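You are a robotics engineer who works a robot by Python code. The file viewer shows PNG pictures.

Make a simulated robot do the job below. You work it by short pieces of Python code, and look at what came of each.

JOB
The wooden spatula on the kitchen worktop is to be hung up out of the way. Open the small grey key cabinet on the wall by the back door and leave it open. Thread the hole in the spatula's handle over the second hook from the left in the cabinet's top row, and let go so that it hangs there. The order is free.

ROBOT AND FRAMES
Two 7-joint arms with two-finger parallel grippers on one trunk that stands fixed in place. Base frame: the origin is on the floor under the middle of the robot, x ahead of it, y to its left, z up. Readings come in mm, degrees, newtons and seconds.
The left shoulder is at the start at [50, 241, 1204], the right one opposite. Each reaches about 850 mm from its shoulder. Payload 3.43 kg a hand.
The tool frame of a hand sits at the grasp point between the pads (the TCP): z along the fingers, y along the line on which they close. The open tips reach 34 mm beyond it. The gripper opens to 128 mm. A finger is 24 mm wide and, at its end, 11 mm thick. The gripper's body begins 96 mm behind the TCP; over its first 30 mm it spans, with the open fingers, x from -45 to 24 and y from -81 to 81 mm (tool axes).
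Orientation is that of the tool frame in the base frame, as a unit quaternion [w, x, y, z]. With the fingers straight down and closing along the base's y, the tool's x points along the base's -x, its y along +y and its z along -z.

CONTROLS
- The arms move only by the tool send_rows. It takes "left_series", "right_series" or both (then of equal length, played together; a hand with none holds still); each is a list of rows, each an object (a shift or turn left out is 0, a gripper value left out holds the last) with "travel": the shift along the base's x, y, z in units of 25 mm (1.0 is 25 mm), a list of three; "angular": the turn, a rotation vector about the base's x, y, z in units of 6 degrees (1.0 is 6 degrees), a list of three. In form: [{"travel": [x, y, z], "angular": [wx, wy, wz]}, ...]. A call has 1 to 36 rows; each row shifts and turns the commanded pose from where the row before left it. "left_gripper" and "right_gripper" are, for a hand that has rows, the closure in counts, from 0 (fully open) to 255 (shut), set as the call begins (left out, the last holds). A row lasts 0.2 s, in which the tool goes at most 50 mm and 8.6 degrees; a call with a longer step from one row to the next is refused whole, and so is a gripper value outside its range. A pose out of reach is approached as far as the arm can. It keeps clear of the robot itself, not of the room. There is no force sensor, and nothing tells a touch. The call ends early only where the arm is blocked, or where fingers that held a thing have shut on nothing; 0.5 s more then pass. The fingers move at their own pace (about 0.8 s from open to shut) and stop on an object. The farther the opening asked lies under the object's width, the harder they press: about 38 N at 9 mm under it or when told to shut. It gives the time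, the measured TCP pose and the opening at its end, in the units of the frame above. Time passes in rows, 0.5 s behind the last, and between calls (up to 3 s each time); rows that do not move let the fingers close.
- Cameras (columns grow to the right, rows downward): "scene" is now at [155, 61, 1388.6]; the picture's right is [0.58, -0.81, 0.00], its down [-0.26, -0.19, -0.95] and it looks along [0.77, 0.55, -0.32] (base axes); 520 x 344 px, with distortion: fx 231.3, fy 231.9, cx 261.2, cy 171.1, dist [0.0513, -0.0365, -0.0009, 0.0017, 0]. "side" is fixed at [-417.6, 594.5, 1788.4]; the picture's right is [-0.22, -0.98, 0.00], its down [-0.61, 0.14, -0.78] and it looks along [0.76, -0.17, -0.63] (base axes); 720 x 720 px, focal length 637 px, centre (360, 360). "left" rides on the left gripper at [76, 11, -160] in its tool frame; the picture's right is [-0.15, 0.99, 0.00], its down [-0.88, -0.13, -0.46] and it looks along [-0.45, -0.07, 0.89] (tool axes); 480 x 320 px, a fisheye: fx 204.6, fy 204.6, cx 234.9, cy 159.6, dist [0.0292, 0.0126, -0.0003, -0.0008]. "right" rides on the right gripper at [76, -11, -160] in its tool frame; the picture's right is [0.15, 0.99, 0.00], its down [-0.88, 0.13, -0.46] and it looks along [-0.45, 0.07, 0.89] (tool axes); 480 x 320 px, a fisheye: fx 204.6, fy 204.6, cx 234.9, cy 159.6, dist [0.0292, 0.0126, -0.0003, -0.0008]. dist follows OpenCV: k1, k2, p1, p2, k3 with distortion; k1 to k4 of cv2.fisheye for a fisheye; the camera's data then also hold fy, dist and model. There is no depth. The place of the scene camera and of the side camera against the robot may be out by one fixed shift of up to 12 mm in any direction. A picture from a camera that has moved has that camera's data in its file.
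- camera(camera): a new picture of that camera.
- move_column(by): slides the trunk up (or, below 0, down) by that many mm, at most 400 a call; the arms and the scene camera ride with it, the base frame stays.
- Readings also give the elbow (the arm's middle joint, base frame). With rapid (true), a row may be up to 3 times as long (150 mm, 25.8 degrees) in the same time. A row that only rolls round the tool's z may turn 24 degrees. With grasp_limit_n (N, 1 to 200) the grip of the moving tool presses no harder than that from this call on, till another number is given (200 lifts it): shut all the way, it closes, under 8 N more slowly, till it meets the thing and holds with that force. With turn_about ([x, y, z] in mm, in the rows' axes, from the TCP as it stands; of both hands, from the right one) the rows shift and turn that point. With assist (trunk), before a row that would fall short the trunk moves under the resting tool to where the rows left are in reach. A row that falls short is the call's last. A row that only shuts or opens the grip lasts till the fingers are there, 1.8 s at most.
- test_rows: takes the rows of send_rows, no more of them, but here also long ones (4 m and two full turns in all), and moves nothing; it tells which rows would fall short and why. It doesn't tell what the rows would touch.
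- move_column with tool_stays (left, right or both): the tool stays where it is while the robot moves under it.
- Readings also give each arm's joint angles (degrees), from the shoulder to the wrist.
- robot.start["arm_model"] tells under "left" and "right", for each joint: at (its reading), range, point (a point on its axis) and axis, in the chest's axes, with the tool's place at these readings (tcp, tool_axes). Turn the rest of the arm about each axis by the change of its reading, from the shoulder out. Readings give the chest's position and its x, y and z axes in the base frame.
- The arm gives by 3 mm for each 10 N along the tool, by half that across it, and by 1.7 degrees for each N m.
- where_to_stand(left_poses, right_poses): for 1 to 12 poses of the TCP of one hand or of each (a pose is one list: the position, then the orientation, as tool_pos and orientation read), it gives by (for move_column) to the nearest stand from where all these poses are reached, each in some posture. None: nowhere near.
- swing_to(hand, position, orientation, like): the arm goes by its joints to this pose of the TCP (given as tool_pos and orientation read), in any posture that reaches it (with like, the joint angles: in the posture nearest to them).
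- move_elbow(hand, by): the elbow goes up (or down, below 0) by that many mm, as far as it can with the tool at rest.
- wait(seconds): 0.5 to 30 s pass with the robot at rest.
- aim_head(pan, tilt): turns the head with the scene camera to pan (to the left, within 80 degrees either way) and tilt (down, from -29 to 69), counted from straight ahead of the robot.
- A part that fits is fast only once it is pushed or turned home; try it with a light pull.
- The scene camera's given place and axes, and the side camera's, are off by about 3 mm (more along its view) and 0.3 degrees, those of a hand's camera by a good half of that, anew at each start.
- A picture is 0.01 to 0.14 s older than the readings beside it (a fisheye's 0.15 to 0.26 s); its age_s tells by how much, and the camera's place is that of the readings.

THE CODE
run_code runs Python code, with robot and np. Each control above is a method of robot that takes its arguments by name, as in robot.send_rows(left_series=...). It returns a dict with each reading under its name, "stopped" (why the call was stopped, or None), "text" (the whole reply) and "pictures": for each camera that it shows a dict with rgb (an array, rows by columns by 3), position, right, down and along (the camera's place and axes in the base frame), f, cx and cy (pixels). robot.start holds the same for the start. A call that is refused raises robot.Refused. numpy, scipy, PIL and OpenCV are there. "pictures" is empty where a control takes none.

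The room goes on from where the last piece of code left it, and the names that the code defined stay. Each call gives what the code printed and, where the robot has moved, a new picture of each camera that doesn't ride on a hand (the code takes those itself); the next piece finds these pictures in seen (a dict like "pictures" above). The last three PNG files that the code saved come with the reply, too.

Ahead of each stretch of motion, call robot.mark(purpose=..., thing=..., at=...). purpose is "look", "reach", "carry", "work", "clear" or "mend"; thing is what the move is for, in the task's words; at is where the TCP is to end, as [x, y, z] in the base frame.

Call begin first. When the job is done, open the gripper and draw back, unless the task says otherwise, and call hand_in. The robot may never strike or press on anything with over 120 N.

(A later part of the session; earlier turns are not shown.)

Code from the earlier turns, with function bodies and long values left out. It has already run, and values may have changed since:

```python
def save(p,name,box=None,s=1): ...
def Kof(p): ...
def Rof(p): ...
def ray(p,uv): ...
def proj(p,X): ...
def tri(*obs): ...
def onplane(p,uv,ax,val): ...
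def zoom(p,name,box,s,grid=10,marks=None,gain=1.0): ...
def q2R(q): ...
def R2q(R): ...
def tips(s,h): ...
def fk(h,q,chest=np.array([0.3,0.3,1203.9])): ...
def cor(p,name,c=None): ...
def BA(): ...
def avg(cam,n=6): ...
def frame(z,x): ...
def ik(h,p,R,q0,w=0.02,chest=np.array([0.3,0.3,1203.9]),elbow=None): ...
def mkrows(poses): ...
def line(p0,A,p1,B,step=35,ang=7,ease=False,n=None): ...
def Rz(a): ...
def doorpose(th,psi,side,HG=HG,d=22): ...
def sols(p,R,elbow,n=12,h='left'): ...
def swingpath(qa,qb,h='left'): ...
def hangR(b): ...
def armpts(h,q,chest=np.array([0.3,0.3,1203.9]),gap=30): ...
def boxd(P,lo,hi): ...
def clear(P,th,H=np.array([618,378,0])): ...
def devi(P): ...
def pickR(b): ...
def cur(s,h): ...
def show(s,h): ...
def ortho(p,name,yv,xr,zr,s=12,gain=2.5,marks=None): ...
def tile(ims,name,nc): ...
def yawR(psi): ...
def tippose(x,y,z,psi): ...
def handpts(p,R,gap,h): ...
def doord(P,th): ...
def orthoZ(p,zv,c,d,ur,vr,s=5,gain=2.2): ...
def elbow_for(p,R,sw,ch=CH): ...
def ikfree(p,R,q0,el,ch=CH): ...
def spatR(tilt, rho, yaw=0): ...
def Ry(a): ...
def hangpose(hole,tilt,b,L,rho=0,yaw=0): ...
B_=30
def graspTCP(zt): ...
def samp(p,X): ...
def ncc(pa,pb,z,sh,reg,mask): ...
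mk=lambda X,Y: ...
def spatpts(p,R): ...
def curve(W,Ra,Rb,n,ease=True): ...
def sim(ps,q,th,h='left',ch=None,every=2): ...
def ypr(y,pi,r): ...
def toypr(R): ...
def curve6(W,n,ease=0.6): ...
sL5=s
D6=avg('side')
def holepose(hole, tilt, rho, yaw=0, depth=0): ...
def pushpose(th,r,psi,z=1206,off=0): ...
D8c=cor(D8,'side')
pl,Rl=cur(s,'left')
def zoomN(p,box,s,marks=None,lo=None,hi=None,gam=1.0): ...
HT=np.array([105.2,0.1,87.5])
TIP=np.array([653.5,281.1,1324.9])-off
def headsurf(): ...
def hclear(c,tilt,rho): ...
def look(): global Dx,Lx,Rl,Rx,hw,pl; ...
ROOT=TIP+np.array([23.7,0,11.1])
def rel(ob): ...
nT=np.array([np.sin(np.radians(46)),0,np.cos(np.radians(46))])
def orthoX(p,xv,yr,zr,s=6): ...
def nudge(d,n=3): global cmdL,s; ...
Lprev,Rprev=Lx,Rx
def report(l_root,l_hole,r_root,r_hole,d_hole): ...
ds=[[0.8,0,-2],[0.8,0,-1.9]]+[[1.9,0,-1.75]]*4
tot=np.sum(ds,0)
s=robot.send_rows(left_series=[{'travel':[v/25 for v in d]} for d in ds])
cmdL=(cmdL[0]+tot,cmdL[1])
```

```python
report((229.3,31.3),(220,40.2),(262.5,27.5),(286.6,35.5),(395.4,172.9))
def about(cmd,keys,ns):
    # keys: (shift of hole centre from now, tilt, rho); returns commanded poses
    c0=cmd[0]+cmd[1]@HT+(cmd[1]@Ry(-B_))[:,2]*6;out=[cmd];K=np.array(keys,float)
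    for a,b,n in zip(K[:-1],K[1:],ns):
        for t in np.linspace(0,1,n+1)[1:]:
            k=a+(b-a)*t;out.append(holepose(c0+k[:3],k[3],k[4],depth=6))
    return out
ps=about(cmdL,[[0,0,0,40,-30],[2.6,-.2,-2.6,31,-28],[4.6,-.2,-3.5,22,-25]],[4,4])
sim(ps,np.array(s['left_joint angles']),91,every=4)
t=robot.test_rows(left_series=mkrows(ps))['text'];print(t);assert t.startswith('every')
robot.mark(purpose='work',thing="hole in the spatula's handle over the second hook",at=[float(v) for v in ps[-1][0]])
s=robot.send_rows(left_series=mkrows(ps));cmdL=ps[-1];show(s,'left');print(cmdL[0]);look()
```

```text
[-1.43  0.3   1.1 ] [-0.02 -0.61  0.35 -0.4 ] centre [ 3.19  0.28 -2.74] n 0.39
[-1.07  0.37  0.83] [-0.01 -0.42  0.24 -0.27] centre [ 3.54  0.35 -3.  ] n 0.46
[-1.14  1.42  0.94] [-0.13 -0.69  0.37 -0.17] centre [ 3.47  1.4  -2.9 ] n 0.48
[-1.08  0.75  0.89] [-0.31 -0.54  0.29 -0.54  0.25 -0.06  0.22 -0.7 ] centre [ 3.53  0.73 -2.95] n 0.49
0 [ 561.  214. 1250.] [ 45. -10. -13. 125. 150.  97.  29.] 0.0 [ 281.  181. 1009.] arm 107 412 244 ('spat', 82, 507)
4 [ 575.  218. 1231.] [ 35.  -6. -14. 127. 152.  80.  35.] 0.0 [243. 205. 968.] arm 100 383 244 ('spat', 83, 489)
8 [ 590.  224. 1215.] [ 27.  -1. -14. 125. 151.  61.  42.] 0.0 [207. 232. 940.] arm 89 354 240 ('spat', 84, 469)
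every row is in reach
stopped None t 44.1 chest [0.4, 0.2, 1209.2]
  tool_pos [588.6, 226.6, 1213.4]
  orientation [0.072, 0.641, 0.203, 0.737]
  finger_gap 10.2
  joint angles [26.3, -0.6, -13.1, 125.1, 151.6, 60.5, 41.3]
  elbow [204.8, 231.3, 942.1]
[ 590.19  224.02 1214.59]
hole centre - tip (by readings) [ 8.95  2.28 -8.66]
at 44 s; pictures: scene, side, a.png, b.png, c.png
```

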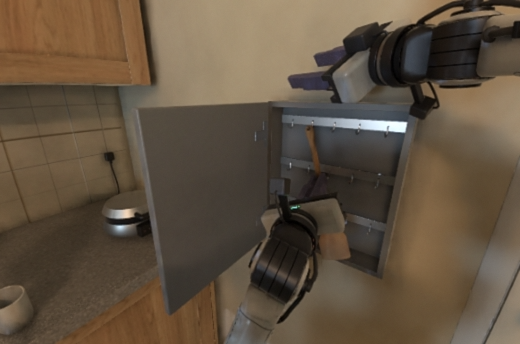

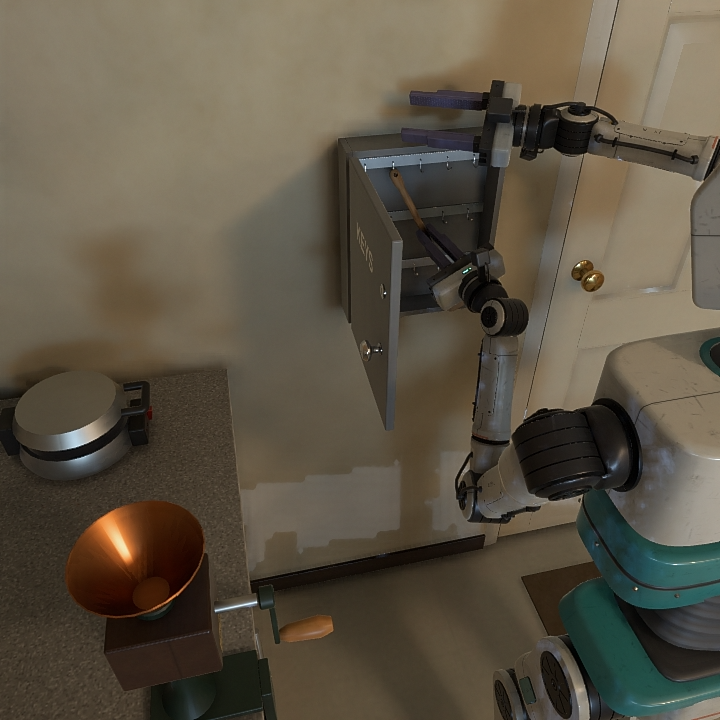

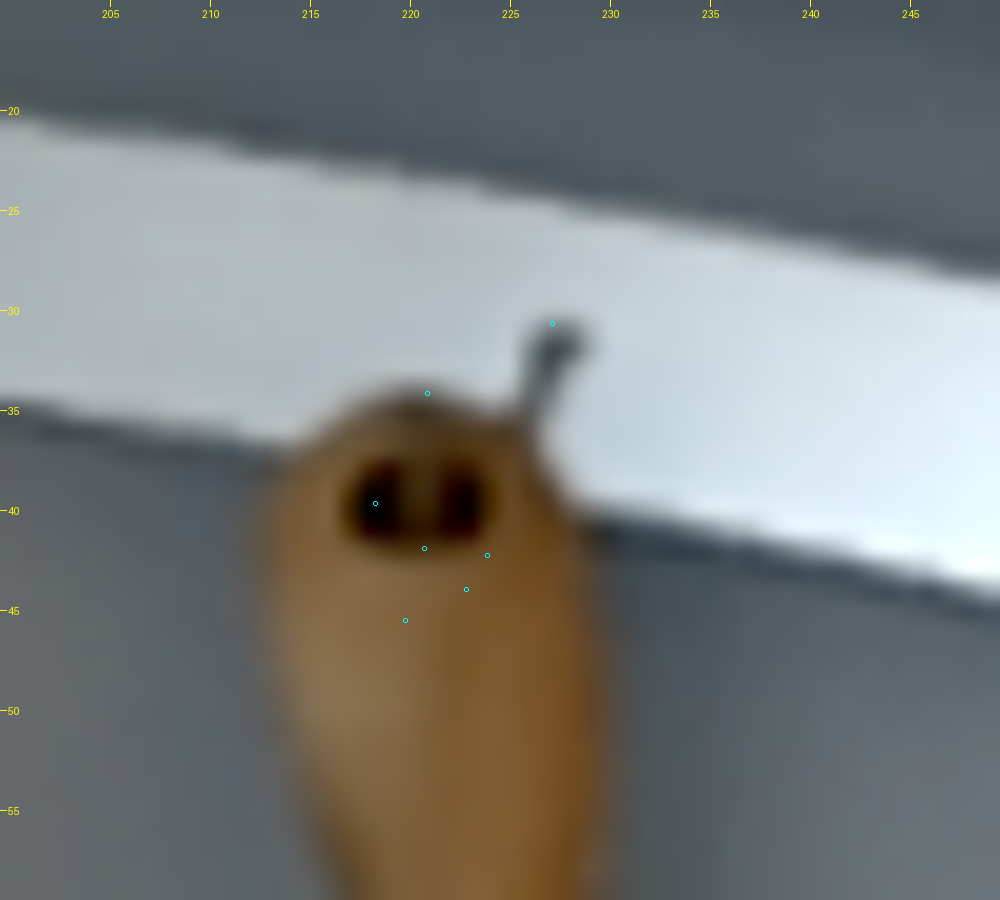

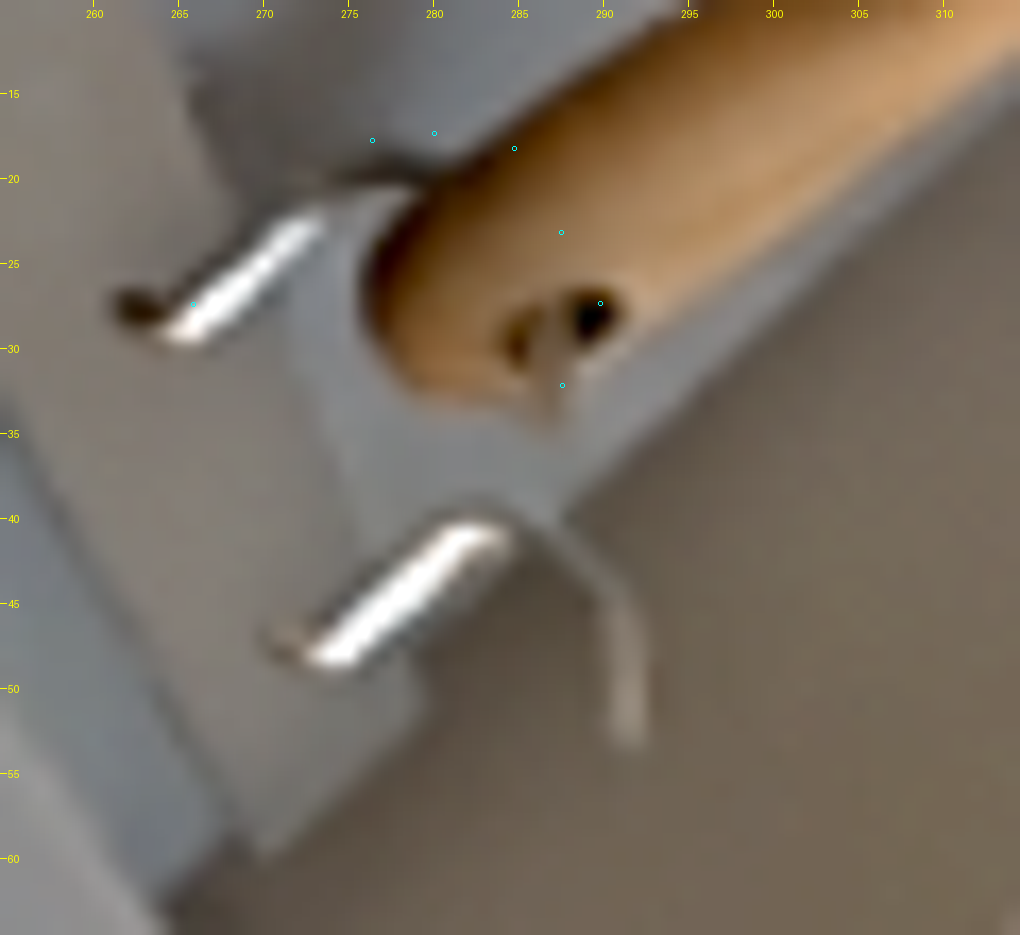

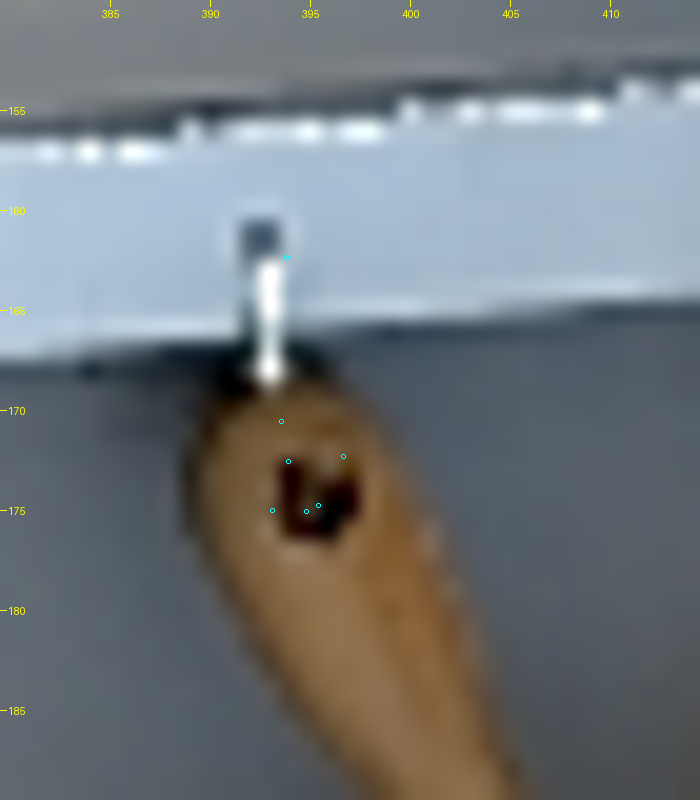

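```python
report((227.5,31.7),(220.3,39.6),(262.6,27.7),(287.3,28.9),(395.4,174.3))
print('floor edge',onplane(D8c,(430,309.5),0,631.3),onplane(D8c,(430,314.5),0,631.3))
zoomN(D8c,(395,285,465,325),14,[[631.3,y,z] for y in(180,220,250) for z in(1021,1035)]).save('a.png')
p5,R5_=cur(sL5,'left');Rs=R5_@Ry(-B_);h5=p5+R5_@HT
zoomN(cor(D6,'side'),(160,425,355,490),7,[h5]+[h5+Rs@[-289,v,6] for v in(-24,0,24)]).save('b.png')
def about(cmd,keys,ns):
    c0=cmd[0]+cmd[1]@HT+(cmd[1]@Ry(-B_))[:,2]*6;out=[cmd];K=np.array(keys,float)
    for a,b,n in zip(K[:-1],K[1:],ns):
        for t in np.linspace(0,1,n+1)[1:]:
            k=a+(b-a)*t;out.append(holepose(c0+k[:3],k[3],k[4],yaw=k[5],depth=6))
    return out
for yw in(0,4):
    ps=about(cmdL,[[0,0,0,22,-25,0],[2.2,-.6,-.4,15,-18,yw/2],[3.6,-.8,-1,9.5,-6,yw]],[4,6])
    sim(ps,np.array(s['left_joint angles']),91,every=2)
    print(robot.test_rows(left_series=mkrows(ps))['text'],spatpts(*ps[-1])[-3:])
```

```text
[ 3.49  0.12 -4.58] [-0.04 -0.16  0.05 -0.14] centre [ 9.05  0.09 -6.82] n 1.77
[ 3.74  0.06 -4.78] [ 0.02  0.06 -0.02  0.05] centre [ 9.3   0.03 -7.03] n 1.81
[ 3.24 -0.15 -4.48] [-0.05 -0.24  0.13 -0.06] centre [ 8.81 -0.17 -6.72] n 1.67
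[ 3.51 -0.04 -4.68] [ 0.07 -0.06  0.09 -0.29  0.07  0.2  -0.15 -0.19] centre [ 9.07 -0.06 -6.92] n 1.72
floor edge [ 631.3   202.87 1025.79] [ 631.3   201.93 1012.83]
0 [ 590.  224. 1215.] [ 26.  -1. -13. 125. 151.  61.  41.] 0.0 [206. 231. 941.] arm 89 354 241 ('spat', 84, 469)
2 [ 597.  231. 1207.] [ 23.   3. -13. 123. 152.  52.  43.] 0.0 [192. 251. 933.] arm 76 334 237 ('spat', 85, 452)
4 [ 604.  239. 1200.] [ 21.   6. -11. 121. 151.  43.  45.] 0.0 [180. 268. 928.] arm 64 317 231 ('spat', 86, 435)
6 [ 607.  248. 1196.] [ 20.   9. -10. 120. 152.  38.  45.] 0.0 [172. 289. 927.] arm 49 296 221 ('spat', 86, 414)
8 [ 611.  257. 1192.] [ 19.  13.  -9. 118. 153.  32.  46.] 0.0 [166. 307. 928.] arm 34 278 207 ('spat', 87, 394)
10 [ 616.  266. 1189.] [ 18.  16.  -8. 115. 152.  27.  46.] 0.0 [161. 323. 931.] arm 19 262 193 ('spat', 75, 374)
every row is in reach [[ 618.74  276.77 1029.76    3.  ]
 [ 619.21  249.92 1032.55    3.  ]
 [ 619.67  223.07 1035.33    3.  ]]
0 [ 590.  224. 1215.] [ 26.  -1. -13. 125. 151.  61.  41.] 0.0 [206. 231. 941.] arm 89 354 241 ('spat', 84, 469)
2 [ 598.  230. 1207.] [ 24.   2. -13. 123. 149.  52.  44.] 0.0 [193. 246. 933.] arm 80 339 238 ('spat', 85, 453)
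4 [ 605.  237. 1200.] [ 21.   4. -12. 120. 147.  44.  46.] 0.0 [182. 257. 928.] arm 70 328 235 ('spat', 86, 437)
6 [ 609.  245. 1196.] [ 20.   7. -11. 119. 147.  39.  46.] 0.0 [175. 274. 927.] arm 57 311 229 ('spat', 86, 417)
8 [ 613.  254. 1192.] [ 19.   9. -10. 117. 146.  34.  47.] 0.0 [170. 288. 926.] arm 44 297 221 ('spat', 87, 397)
10 [ 617.  263. 1189.] [ 18.  12.  -9. 115. 145.  29.  47.] 0.0 [165. 301. 927.] arm 31 284 212 ('spat', 78, 377)
every row is in reach [[ 619.09  273.44 1029.76    3.  ]
 [ 621.43  246.68 1032.55    3.  ]
 [ 623.77  219.93 1035.33    3.  ]]
at 44 s; pictures: scene, side, a.png, b.png
```

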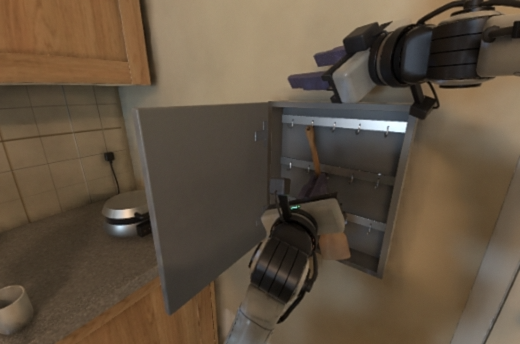

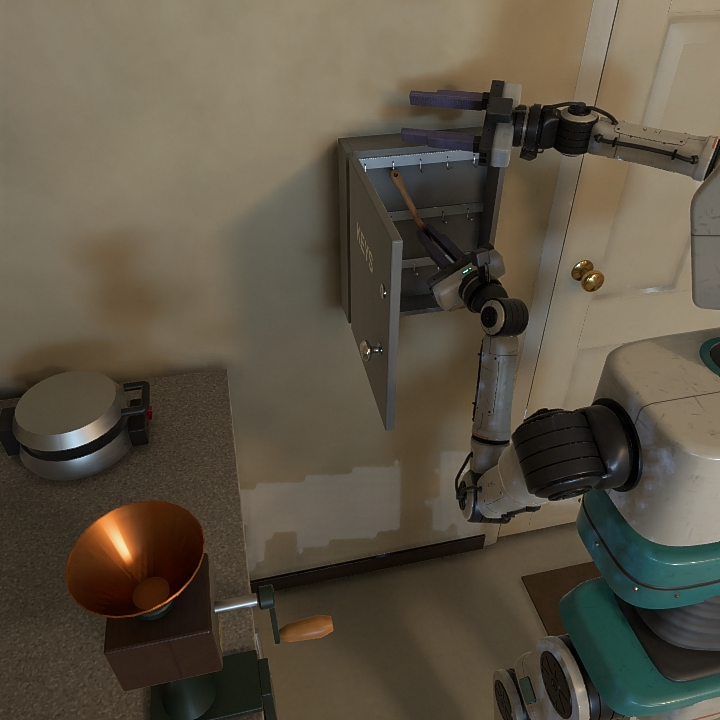

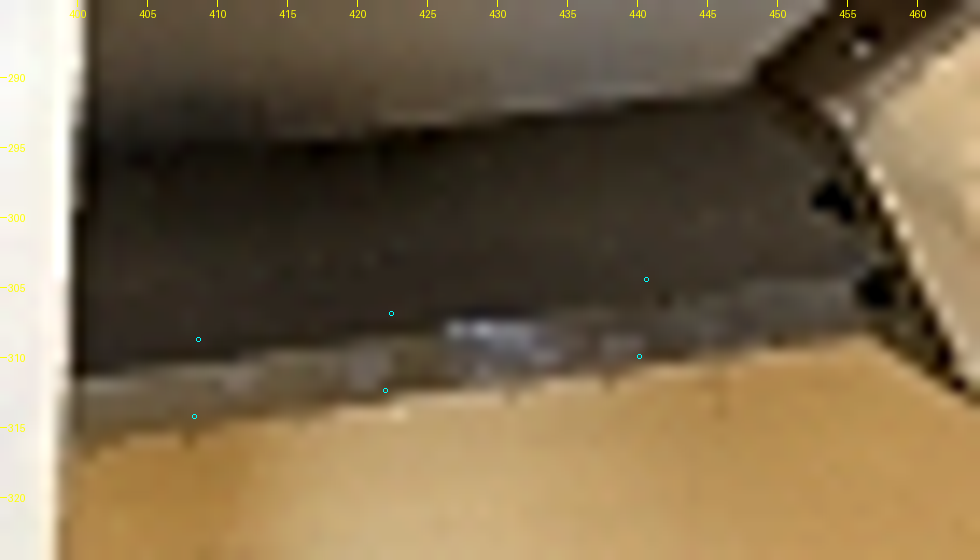

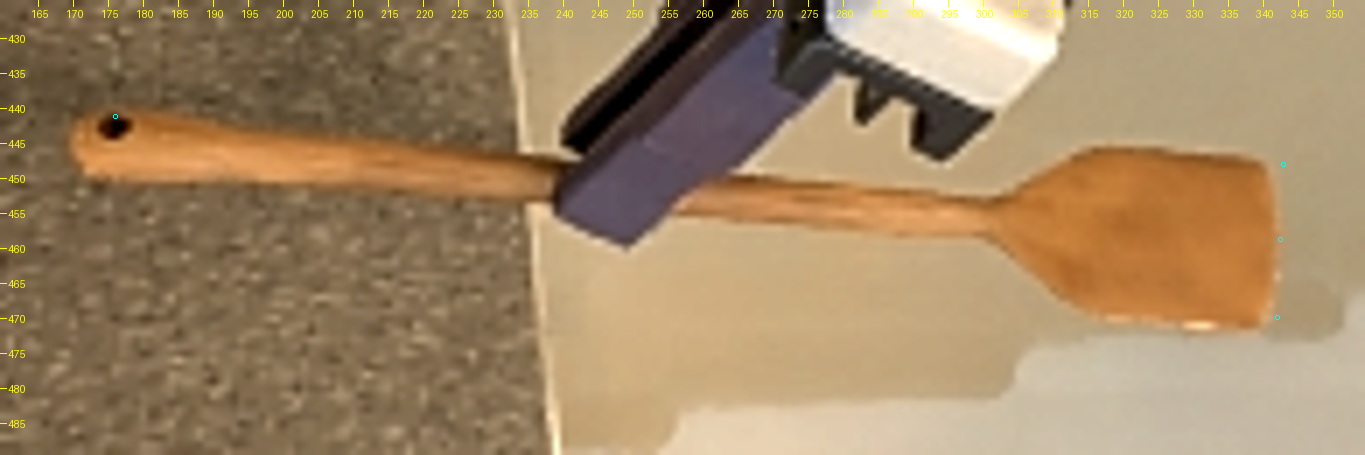

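```python
ps=about(cmdL,[[0,0,0,22,-25,0],[1.8,-.5,-.3,15,-18,1.5],[3.1,-.7,-1.2,9,-5.5,3]],[4,7])
sim(ps,np.array(s['left_joint angles']),91,every=11)
t=robot.test_rows(left_series=mkrows(ps))['text'];print(t);assert t.startswith('every')
robot.mark(purpose='carry',thing="wooden spatula onto the second hook",at=[float(v) for v in ps[-1][0]])
s=robot.send_rows(left_series=mkrows(ps));cmdL=ps[-1];show(s,'left');print(cmdL[0]);look()
zoomN(Rx,(245,0,325,55),14,None,gam=.7).save('b.png');zoomN(Lx,(160,15,300,200),5,None,gam=.7).save('c.png')
```

```text
0 [ 590.  224. 1215.] [ 26.  -1. -13. 125. 151.  61.  41.] 0.0 [206. 231. 941.] arm 89 354 241 ('spat', 84, 469)
11 [ 617.  265. 1188.] [ 18.  13.  -9. 115. 146.  27.  47.] 0.0 [163. 307. 927.] arm 26 278 206 ('spat', 75, 373)
every row is in reach
stopped None t 46.7 chest [0.5, 0.2, 1209.2]
  tool_pos [616.8, 266.2, 1188.0]
  orientation [0.001, 0.564, 0.058, 0.824]
  finger_gap 10.2
  joint angles [17.8, 12.9, -8.3, 114.8, 146.8, 26.8, 46.8]
  elbow [161.8, 306.4, 923.5]
[ 617.07  264.81 1187.8 ]
hole centre - tip (by readings) [13.02  0.89 -8.44]
at 47 s; pictures: scene, side, a.png, b.png, c.png
```

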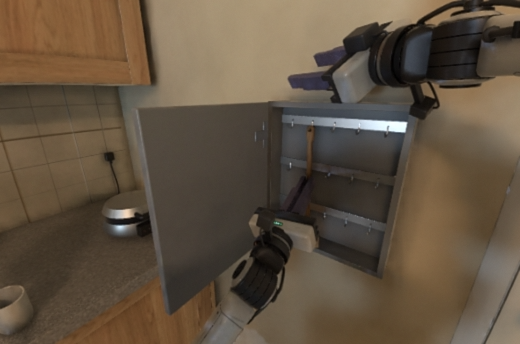

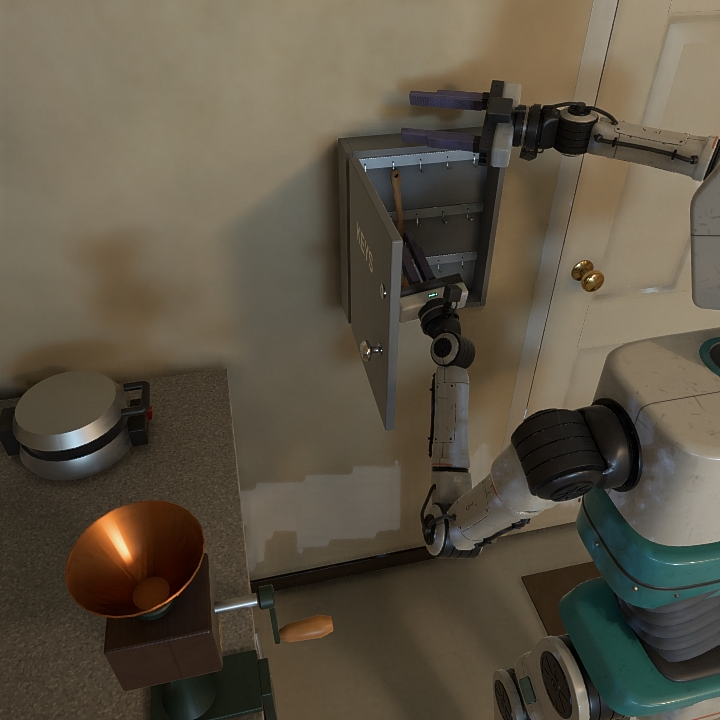

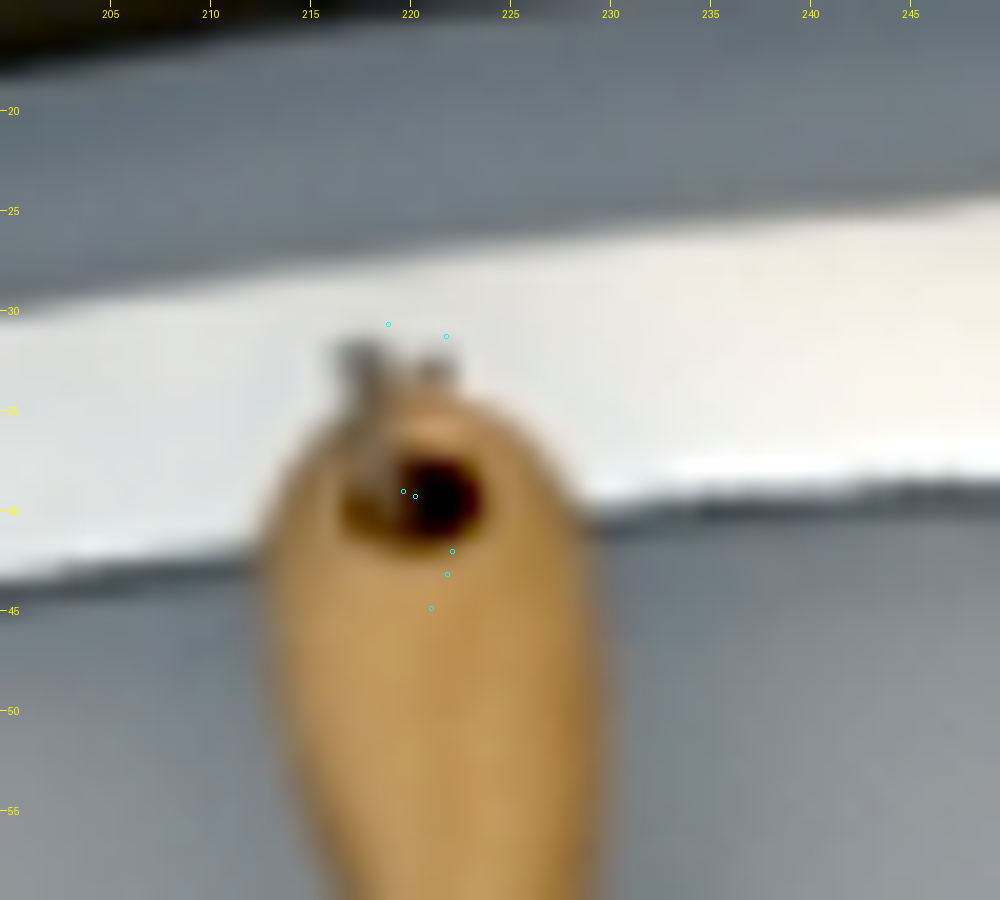

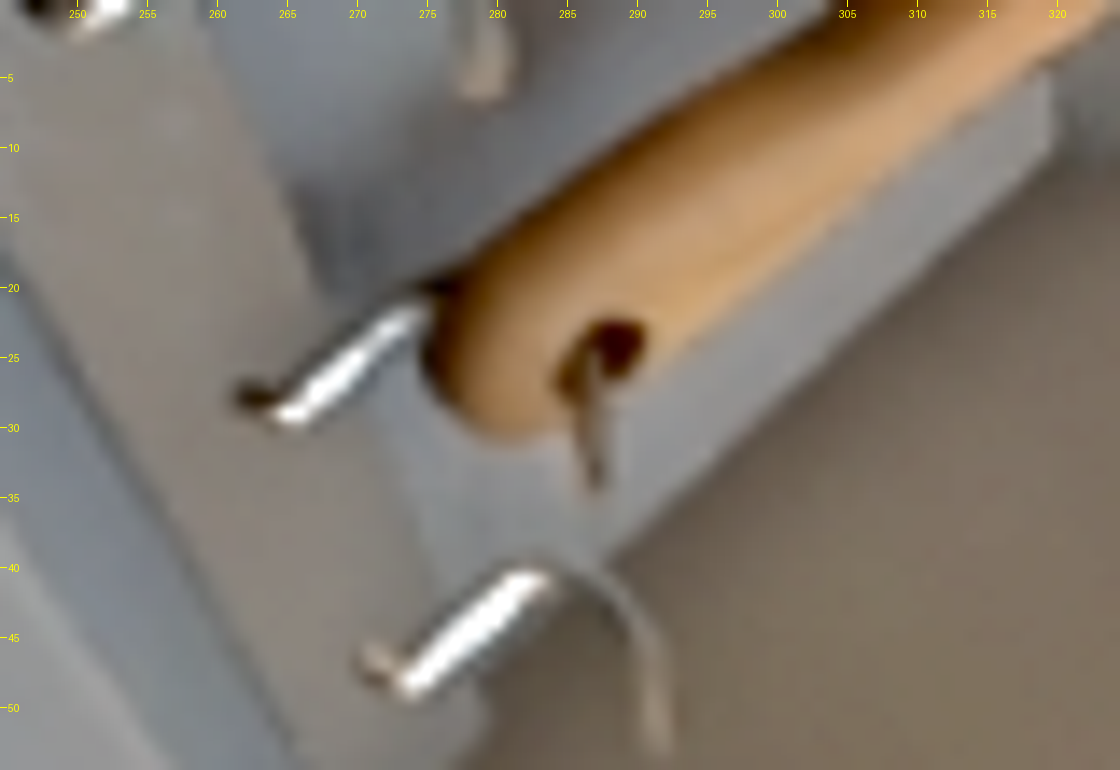

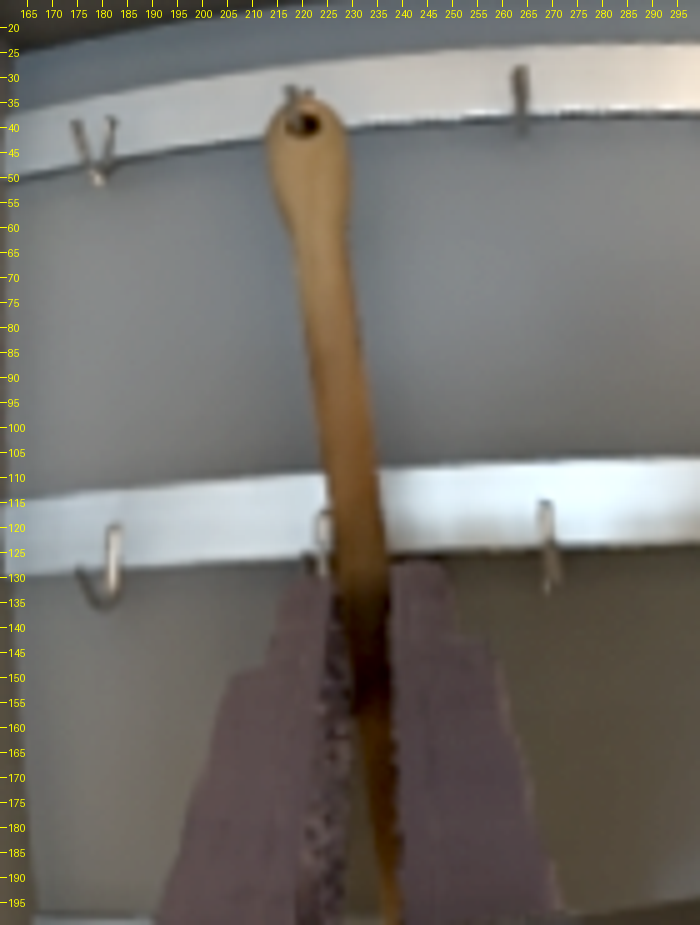

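```python
pOut=np.array([490,235,1110.])
robot.mark(purpose='clear',thing="wooden spatula",at=[float(v) for v in pOut])
s=robot.send_rows(left_series=[{}],left_gripper=175);show(s,'left');look()
zoomN(Rx,(245,0,325,55),14,None,gam=.7).save('b.png');zoomN(Lx,(160,15,300,210),5,None,gam=.7).save('c.png')
```

```text
stopped None t 47.4 chest [0.5, 0.3, 1209.2]
  tool_pos [616.8, 266.3, 1188.0]
  orientation [0.001, 0.564, 0.058, 0.824]
  finger_gap 40.1
  joint angles [17.8, 12.9, -8.3, 114.8, 146.8, 26.8, 46.8]
  elbow [159.9, 306.8, 928.2]
hole centre - tip (by readings) [13.02  0.99 -8.44]
at 47 s; pictures: scene, side, a.png, b.png, c.png
```

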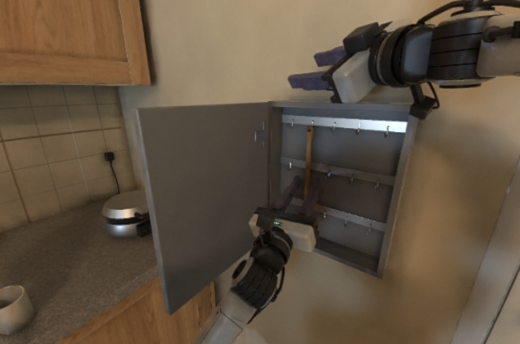

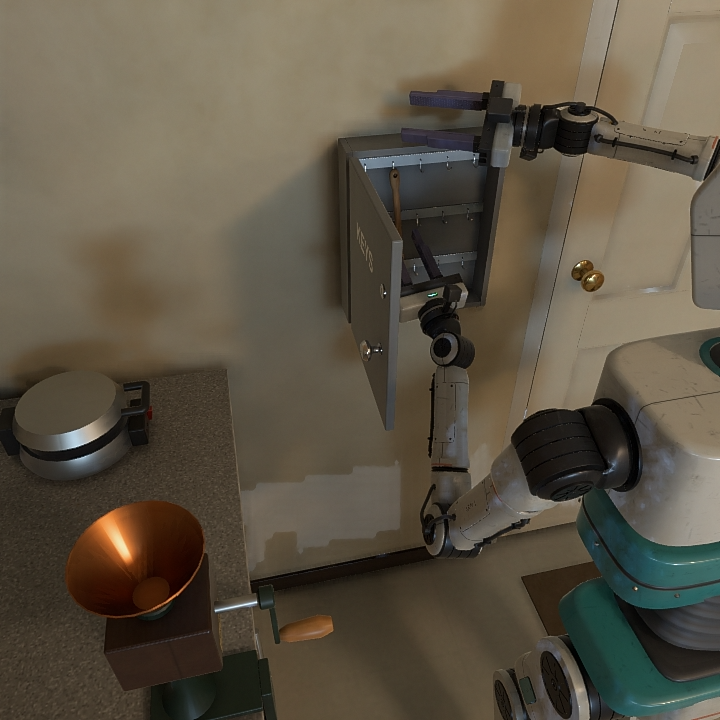

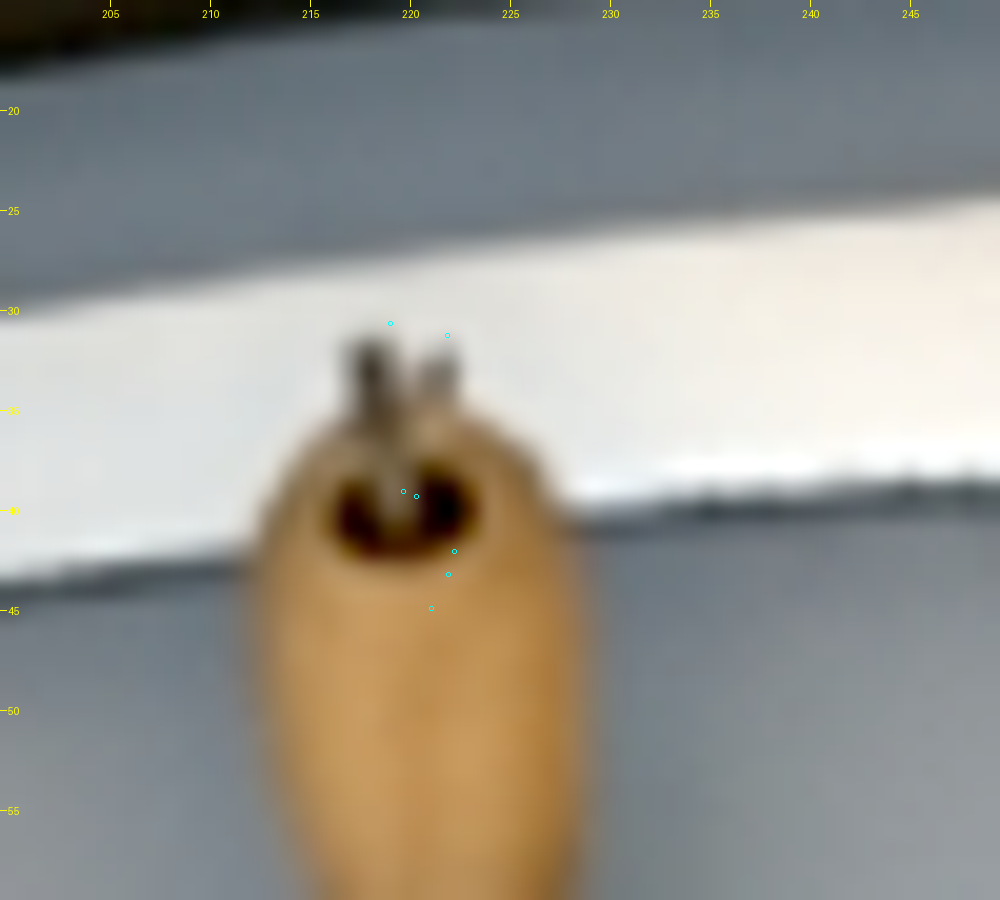

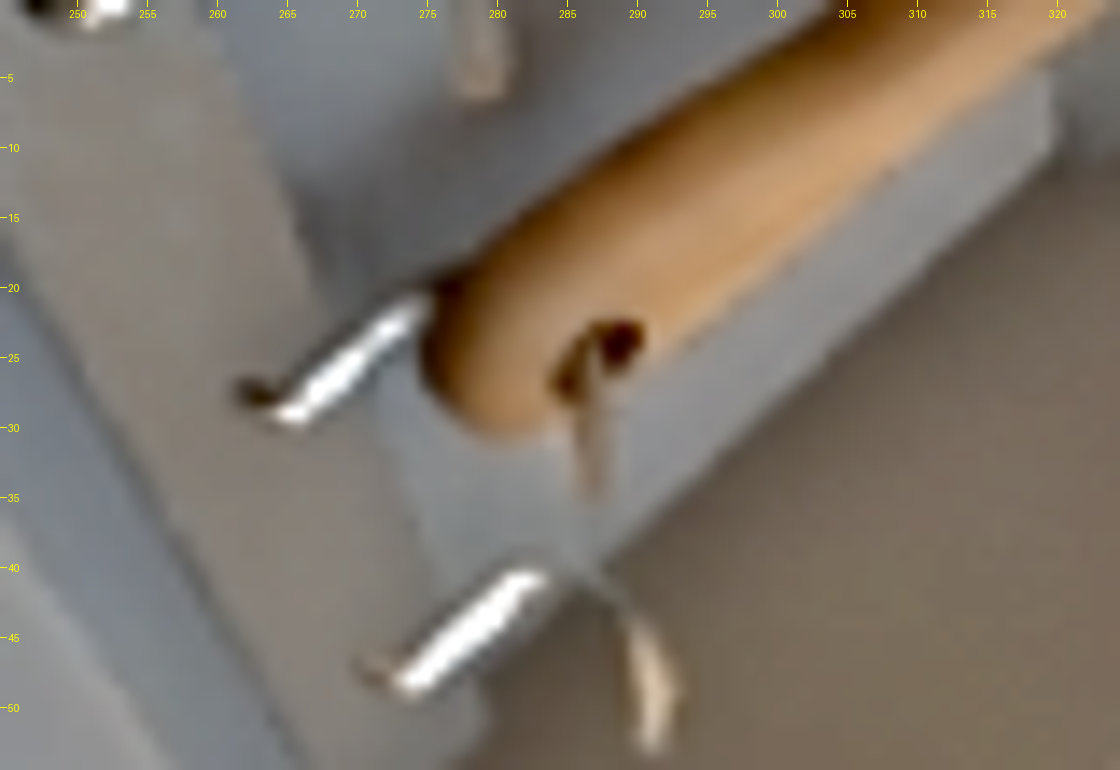

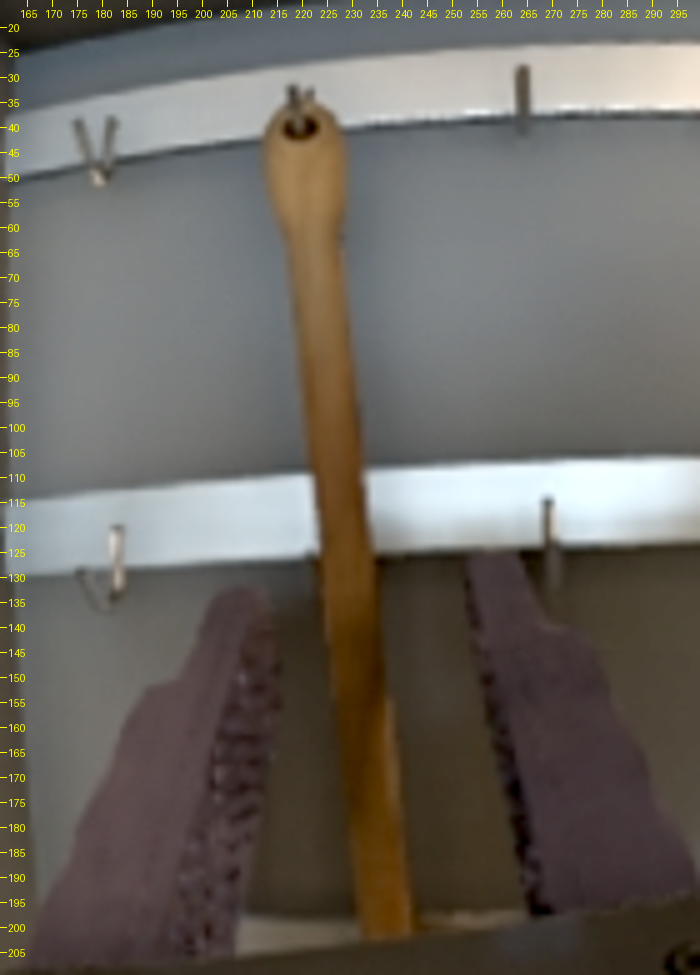

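```python
p0_,R0_=cmdL
pOut=np.array([480,215,1090.])
psL=curve([[*p0_,0],[*(p0_-R0_[:,2]*45),0.05],[*pOut,1]],R0_,Rz(6)@R0_,9)
pr,Rr=cur(s,'right')
psR=curve([[*pr,0],[*(pr+[-45,-65,0]),.5],[*(pr+[-90,-130,0]),1]],Rr,Rr,9)
sim(psL,np.array(s['left_joint angles']),91,every=3);sim(psR,np.array(s['right_joint angles']),91,h='right',every=3)
print([int(doord(handpts(a,B,128,'left'),91)) for a,B in psL])
t=robot.test_rows(left_series=mkrows(psL),right_series=mkrows(psR))['text'];print(t);assert t.startswith('every')
robot.mark(purpose='clear',thing="wooden spatula",at=[float(v) for v in pOut])
s=robot.send_rows(left_series=mkrows(psL),right_series=mkrows(psR),left_gripper=60);show(s,'left');show(s,'right')
Lf=avg('left');Sf=avg('scene');Df=avg('side')
zoomN(Lf,(100,0,400,220),4,None,gam=.7).save('a.png');zoomN(Sf,(260,90,430,290),5,None,gam=.7).save('b.png');zoomN(Df,(335,120,520,340),4,None,gam=.7).save('c.png')
```

```text
0 [ 617.  265. 1188.] [ 18.  12.  -9. 115. 146.  27.  47.] 0.0 [163. 306. 927.] arm 26 279 207 ('spat', 75, 373)
3 [ 569.  259. 1169.] [  8.  11.  -8. 123. 143.  26.  47.] 0.0 [113. 296. 910.] arm 33 288 200 ('spat', 77, 373)
6 [ 512.  238. 1127.] [ -7.  -3.  -7. 129. 128.  16.  48.] 0.0 [ 30. 223. 900.] arm 60 360 238 ('spat', 97, 385)
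9 [ 480.  215. 1090.] [-16.  -6. -12. 128.  83.  17.  86.] 0.0 [-18. 204. 909.] arm 91 377 241 ('spat', 118, 404)
0 [ 597.  252. 1438.] [ 135.  -11. -126.   51.   55.   15.   61.] 0.0 [ 273. -168. 1413.] arm 87 619 623 
3 [ 571.  214. 1438.] [ 136.    1. -117.   68.   54.    8.   52.] 0.0 [ 274. -230. 1425.] arm 120 641 627 
6 [ 533.  159. 1438.] [ 136.   15. -111.   85.   52.    1.   48.] 0.0 [ 265. -305. 1425.] arm 173 676 639 
9 [ 507.  122. 1438.] [ 139.   24. -110.   95.   51.   -2.   48.] 0.0 [ 248. -348. 1423.] arm 209 701 650 
[18, 17, 17, 21, 26, 33, 42, 51, 59, 65]
every row is in reach
stopped None t 50.1 chest [0.6, 0.3, 1208.9]
  tool_pos [480.3, 216.6, 1089.9]
  orientation [-0.04, 0.561, 0.087, 0.822]
  finger_gap 98.0
  joint angles [-13.8, 3.9, -17.1, 128.2, 90.2, 26.9, 84.2]
  elbow [-2.8, 258.6, 902.6]
stopped None t 50.1 chest [0.6, 0.3, 1208.9]
  tool_pos [506.2, 121.4, 1439.0]
  orientation [0.687, -0.528, 0.471, 0.164]
  finger_gap 60.7
  joint angles [138.5, 23.6, -109.4, 94.9, 52.4, -1.9, 46.2]
  elbow [248.7, -347.9, 1423.9]
at 50 s; pictures: scene, side, a.png, b.png, c.png
```

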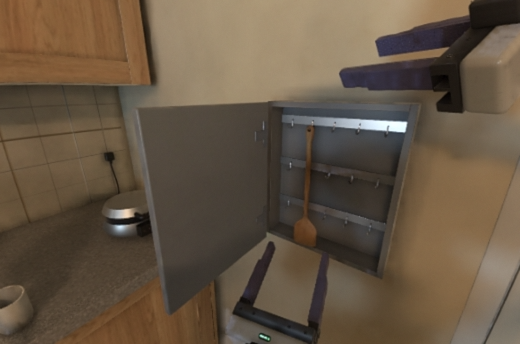

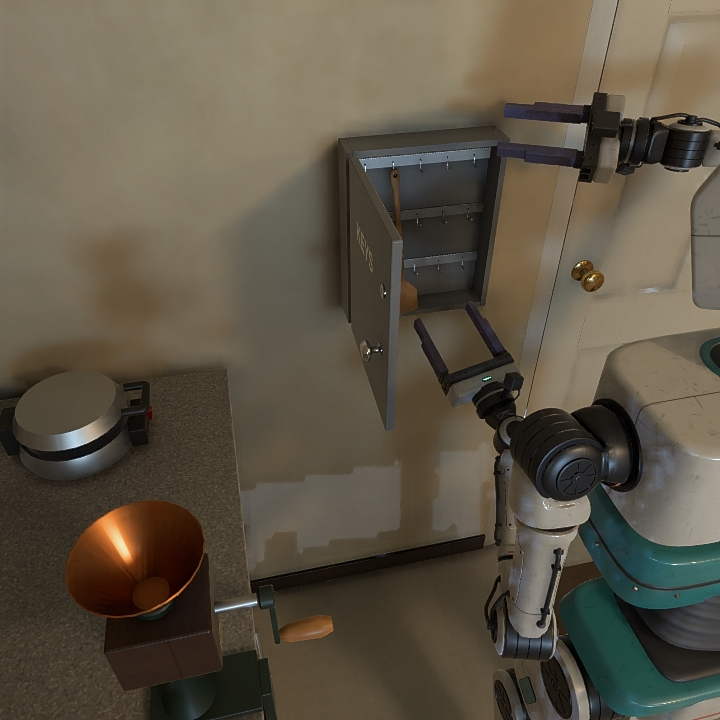

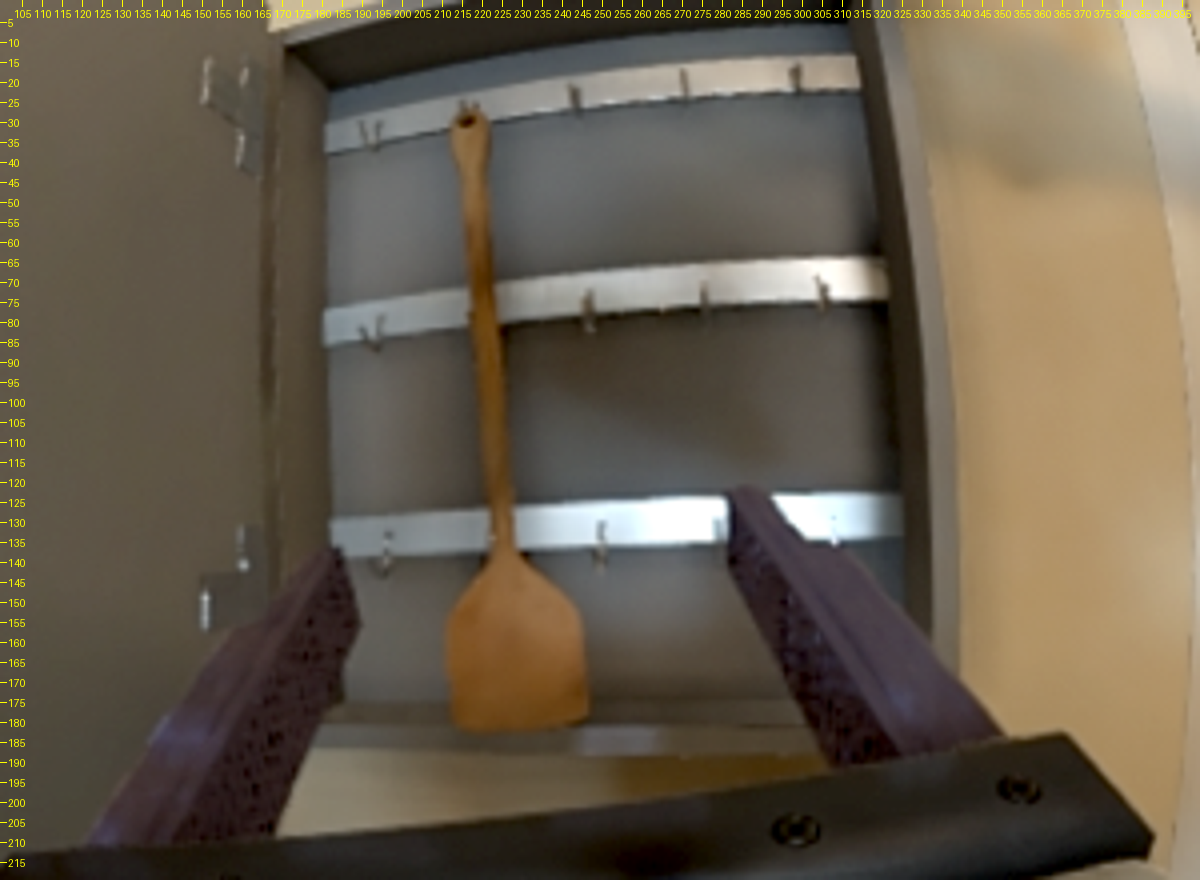

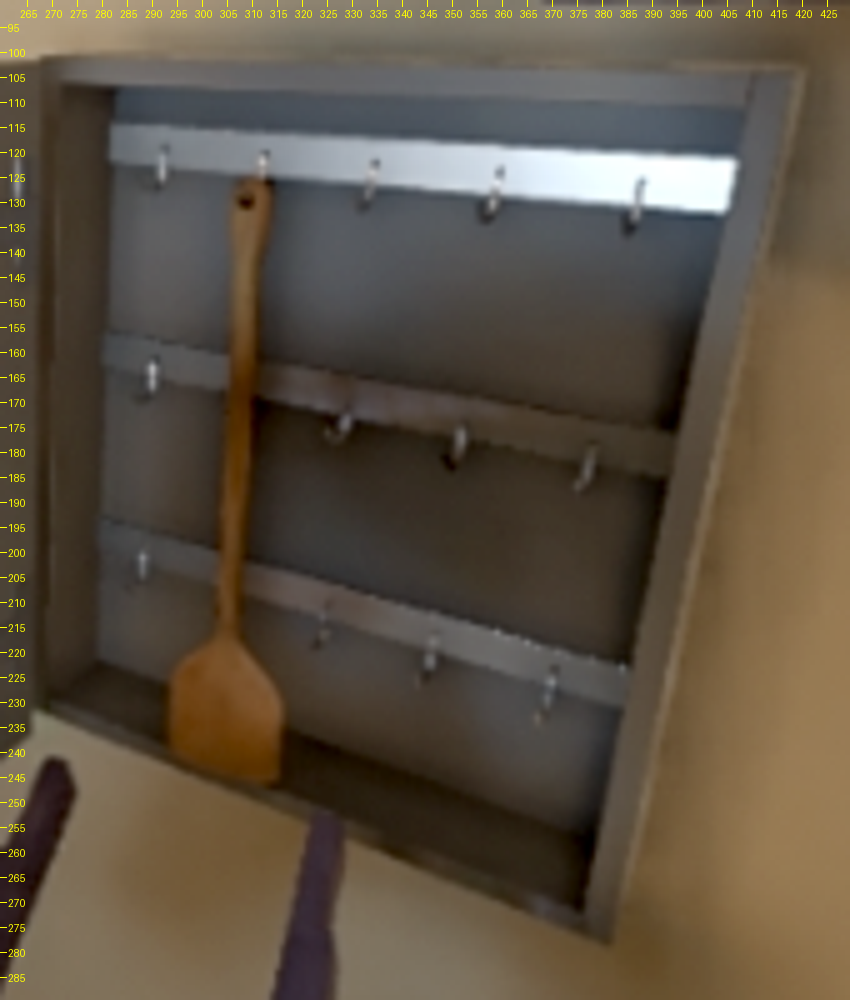

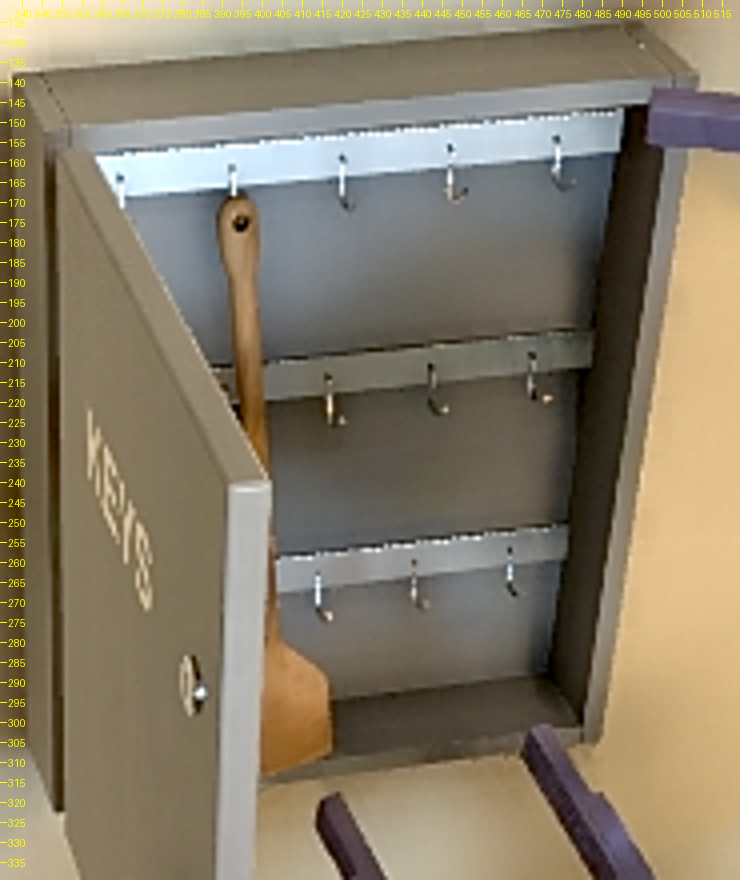

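Request:
hand_in()

```text
Handed in.
```

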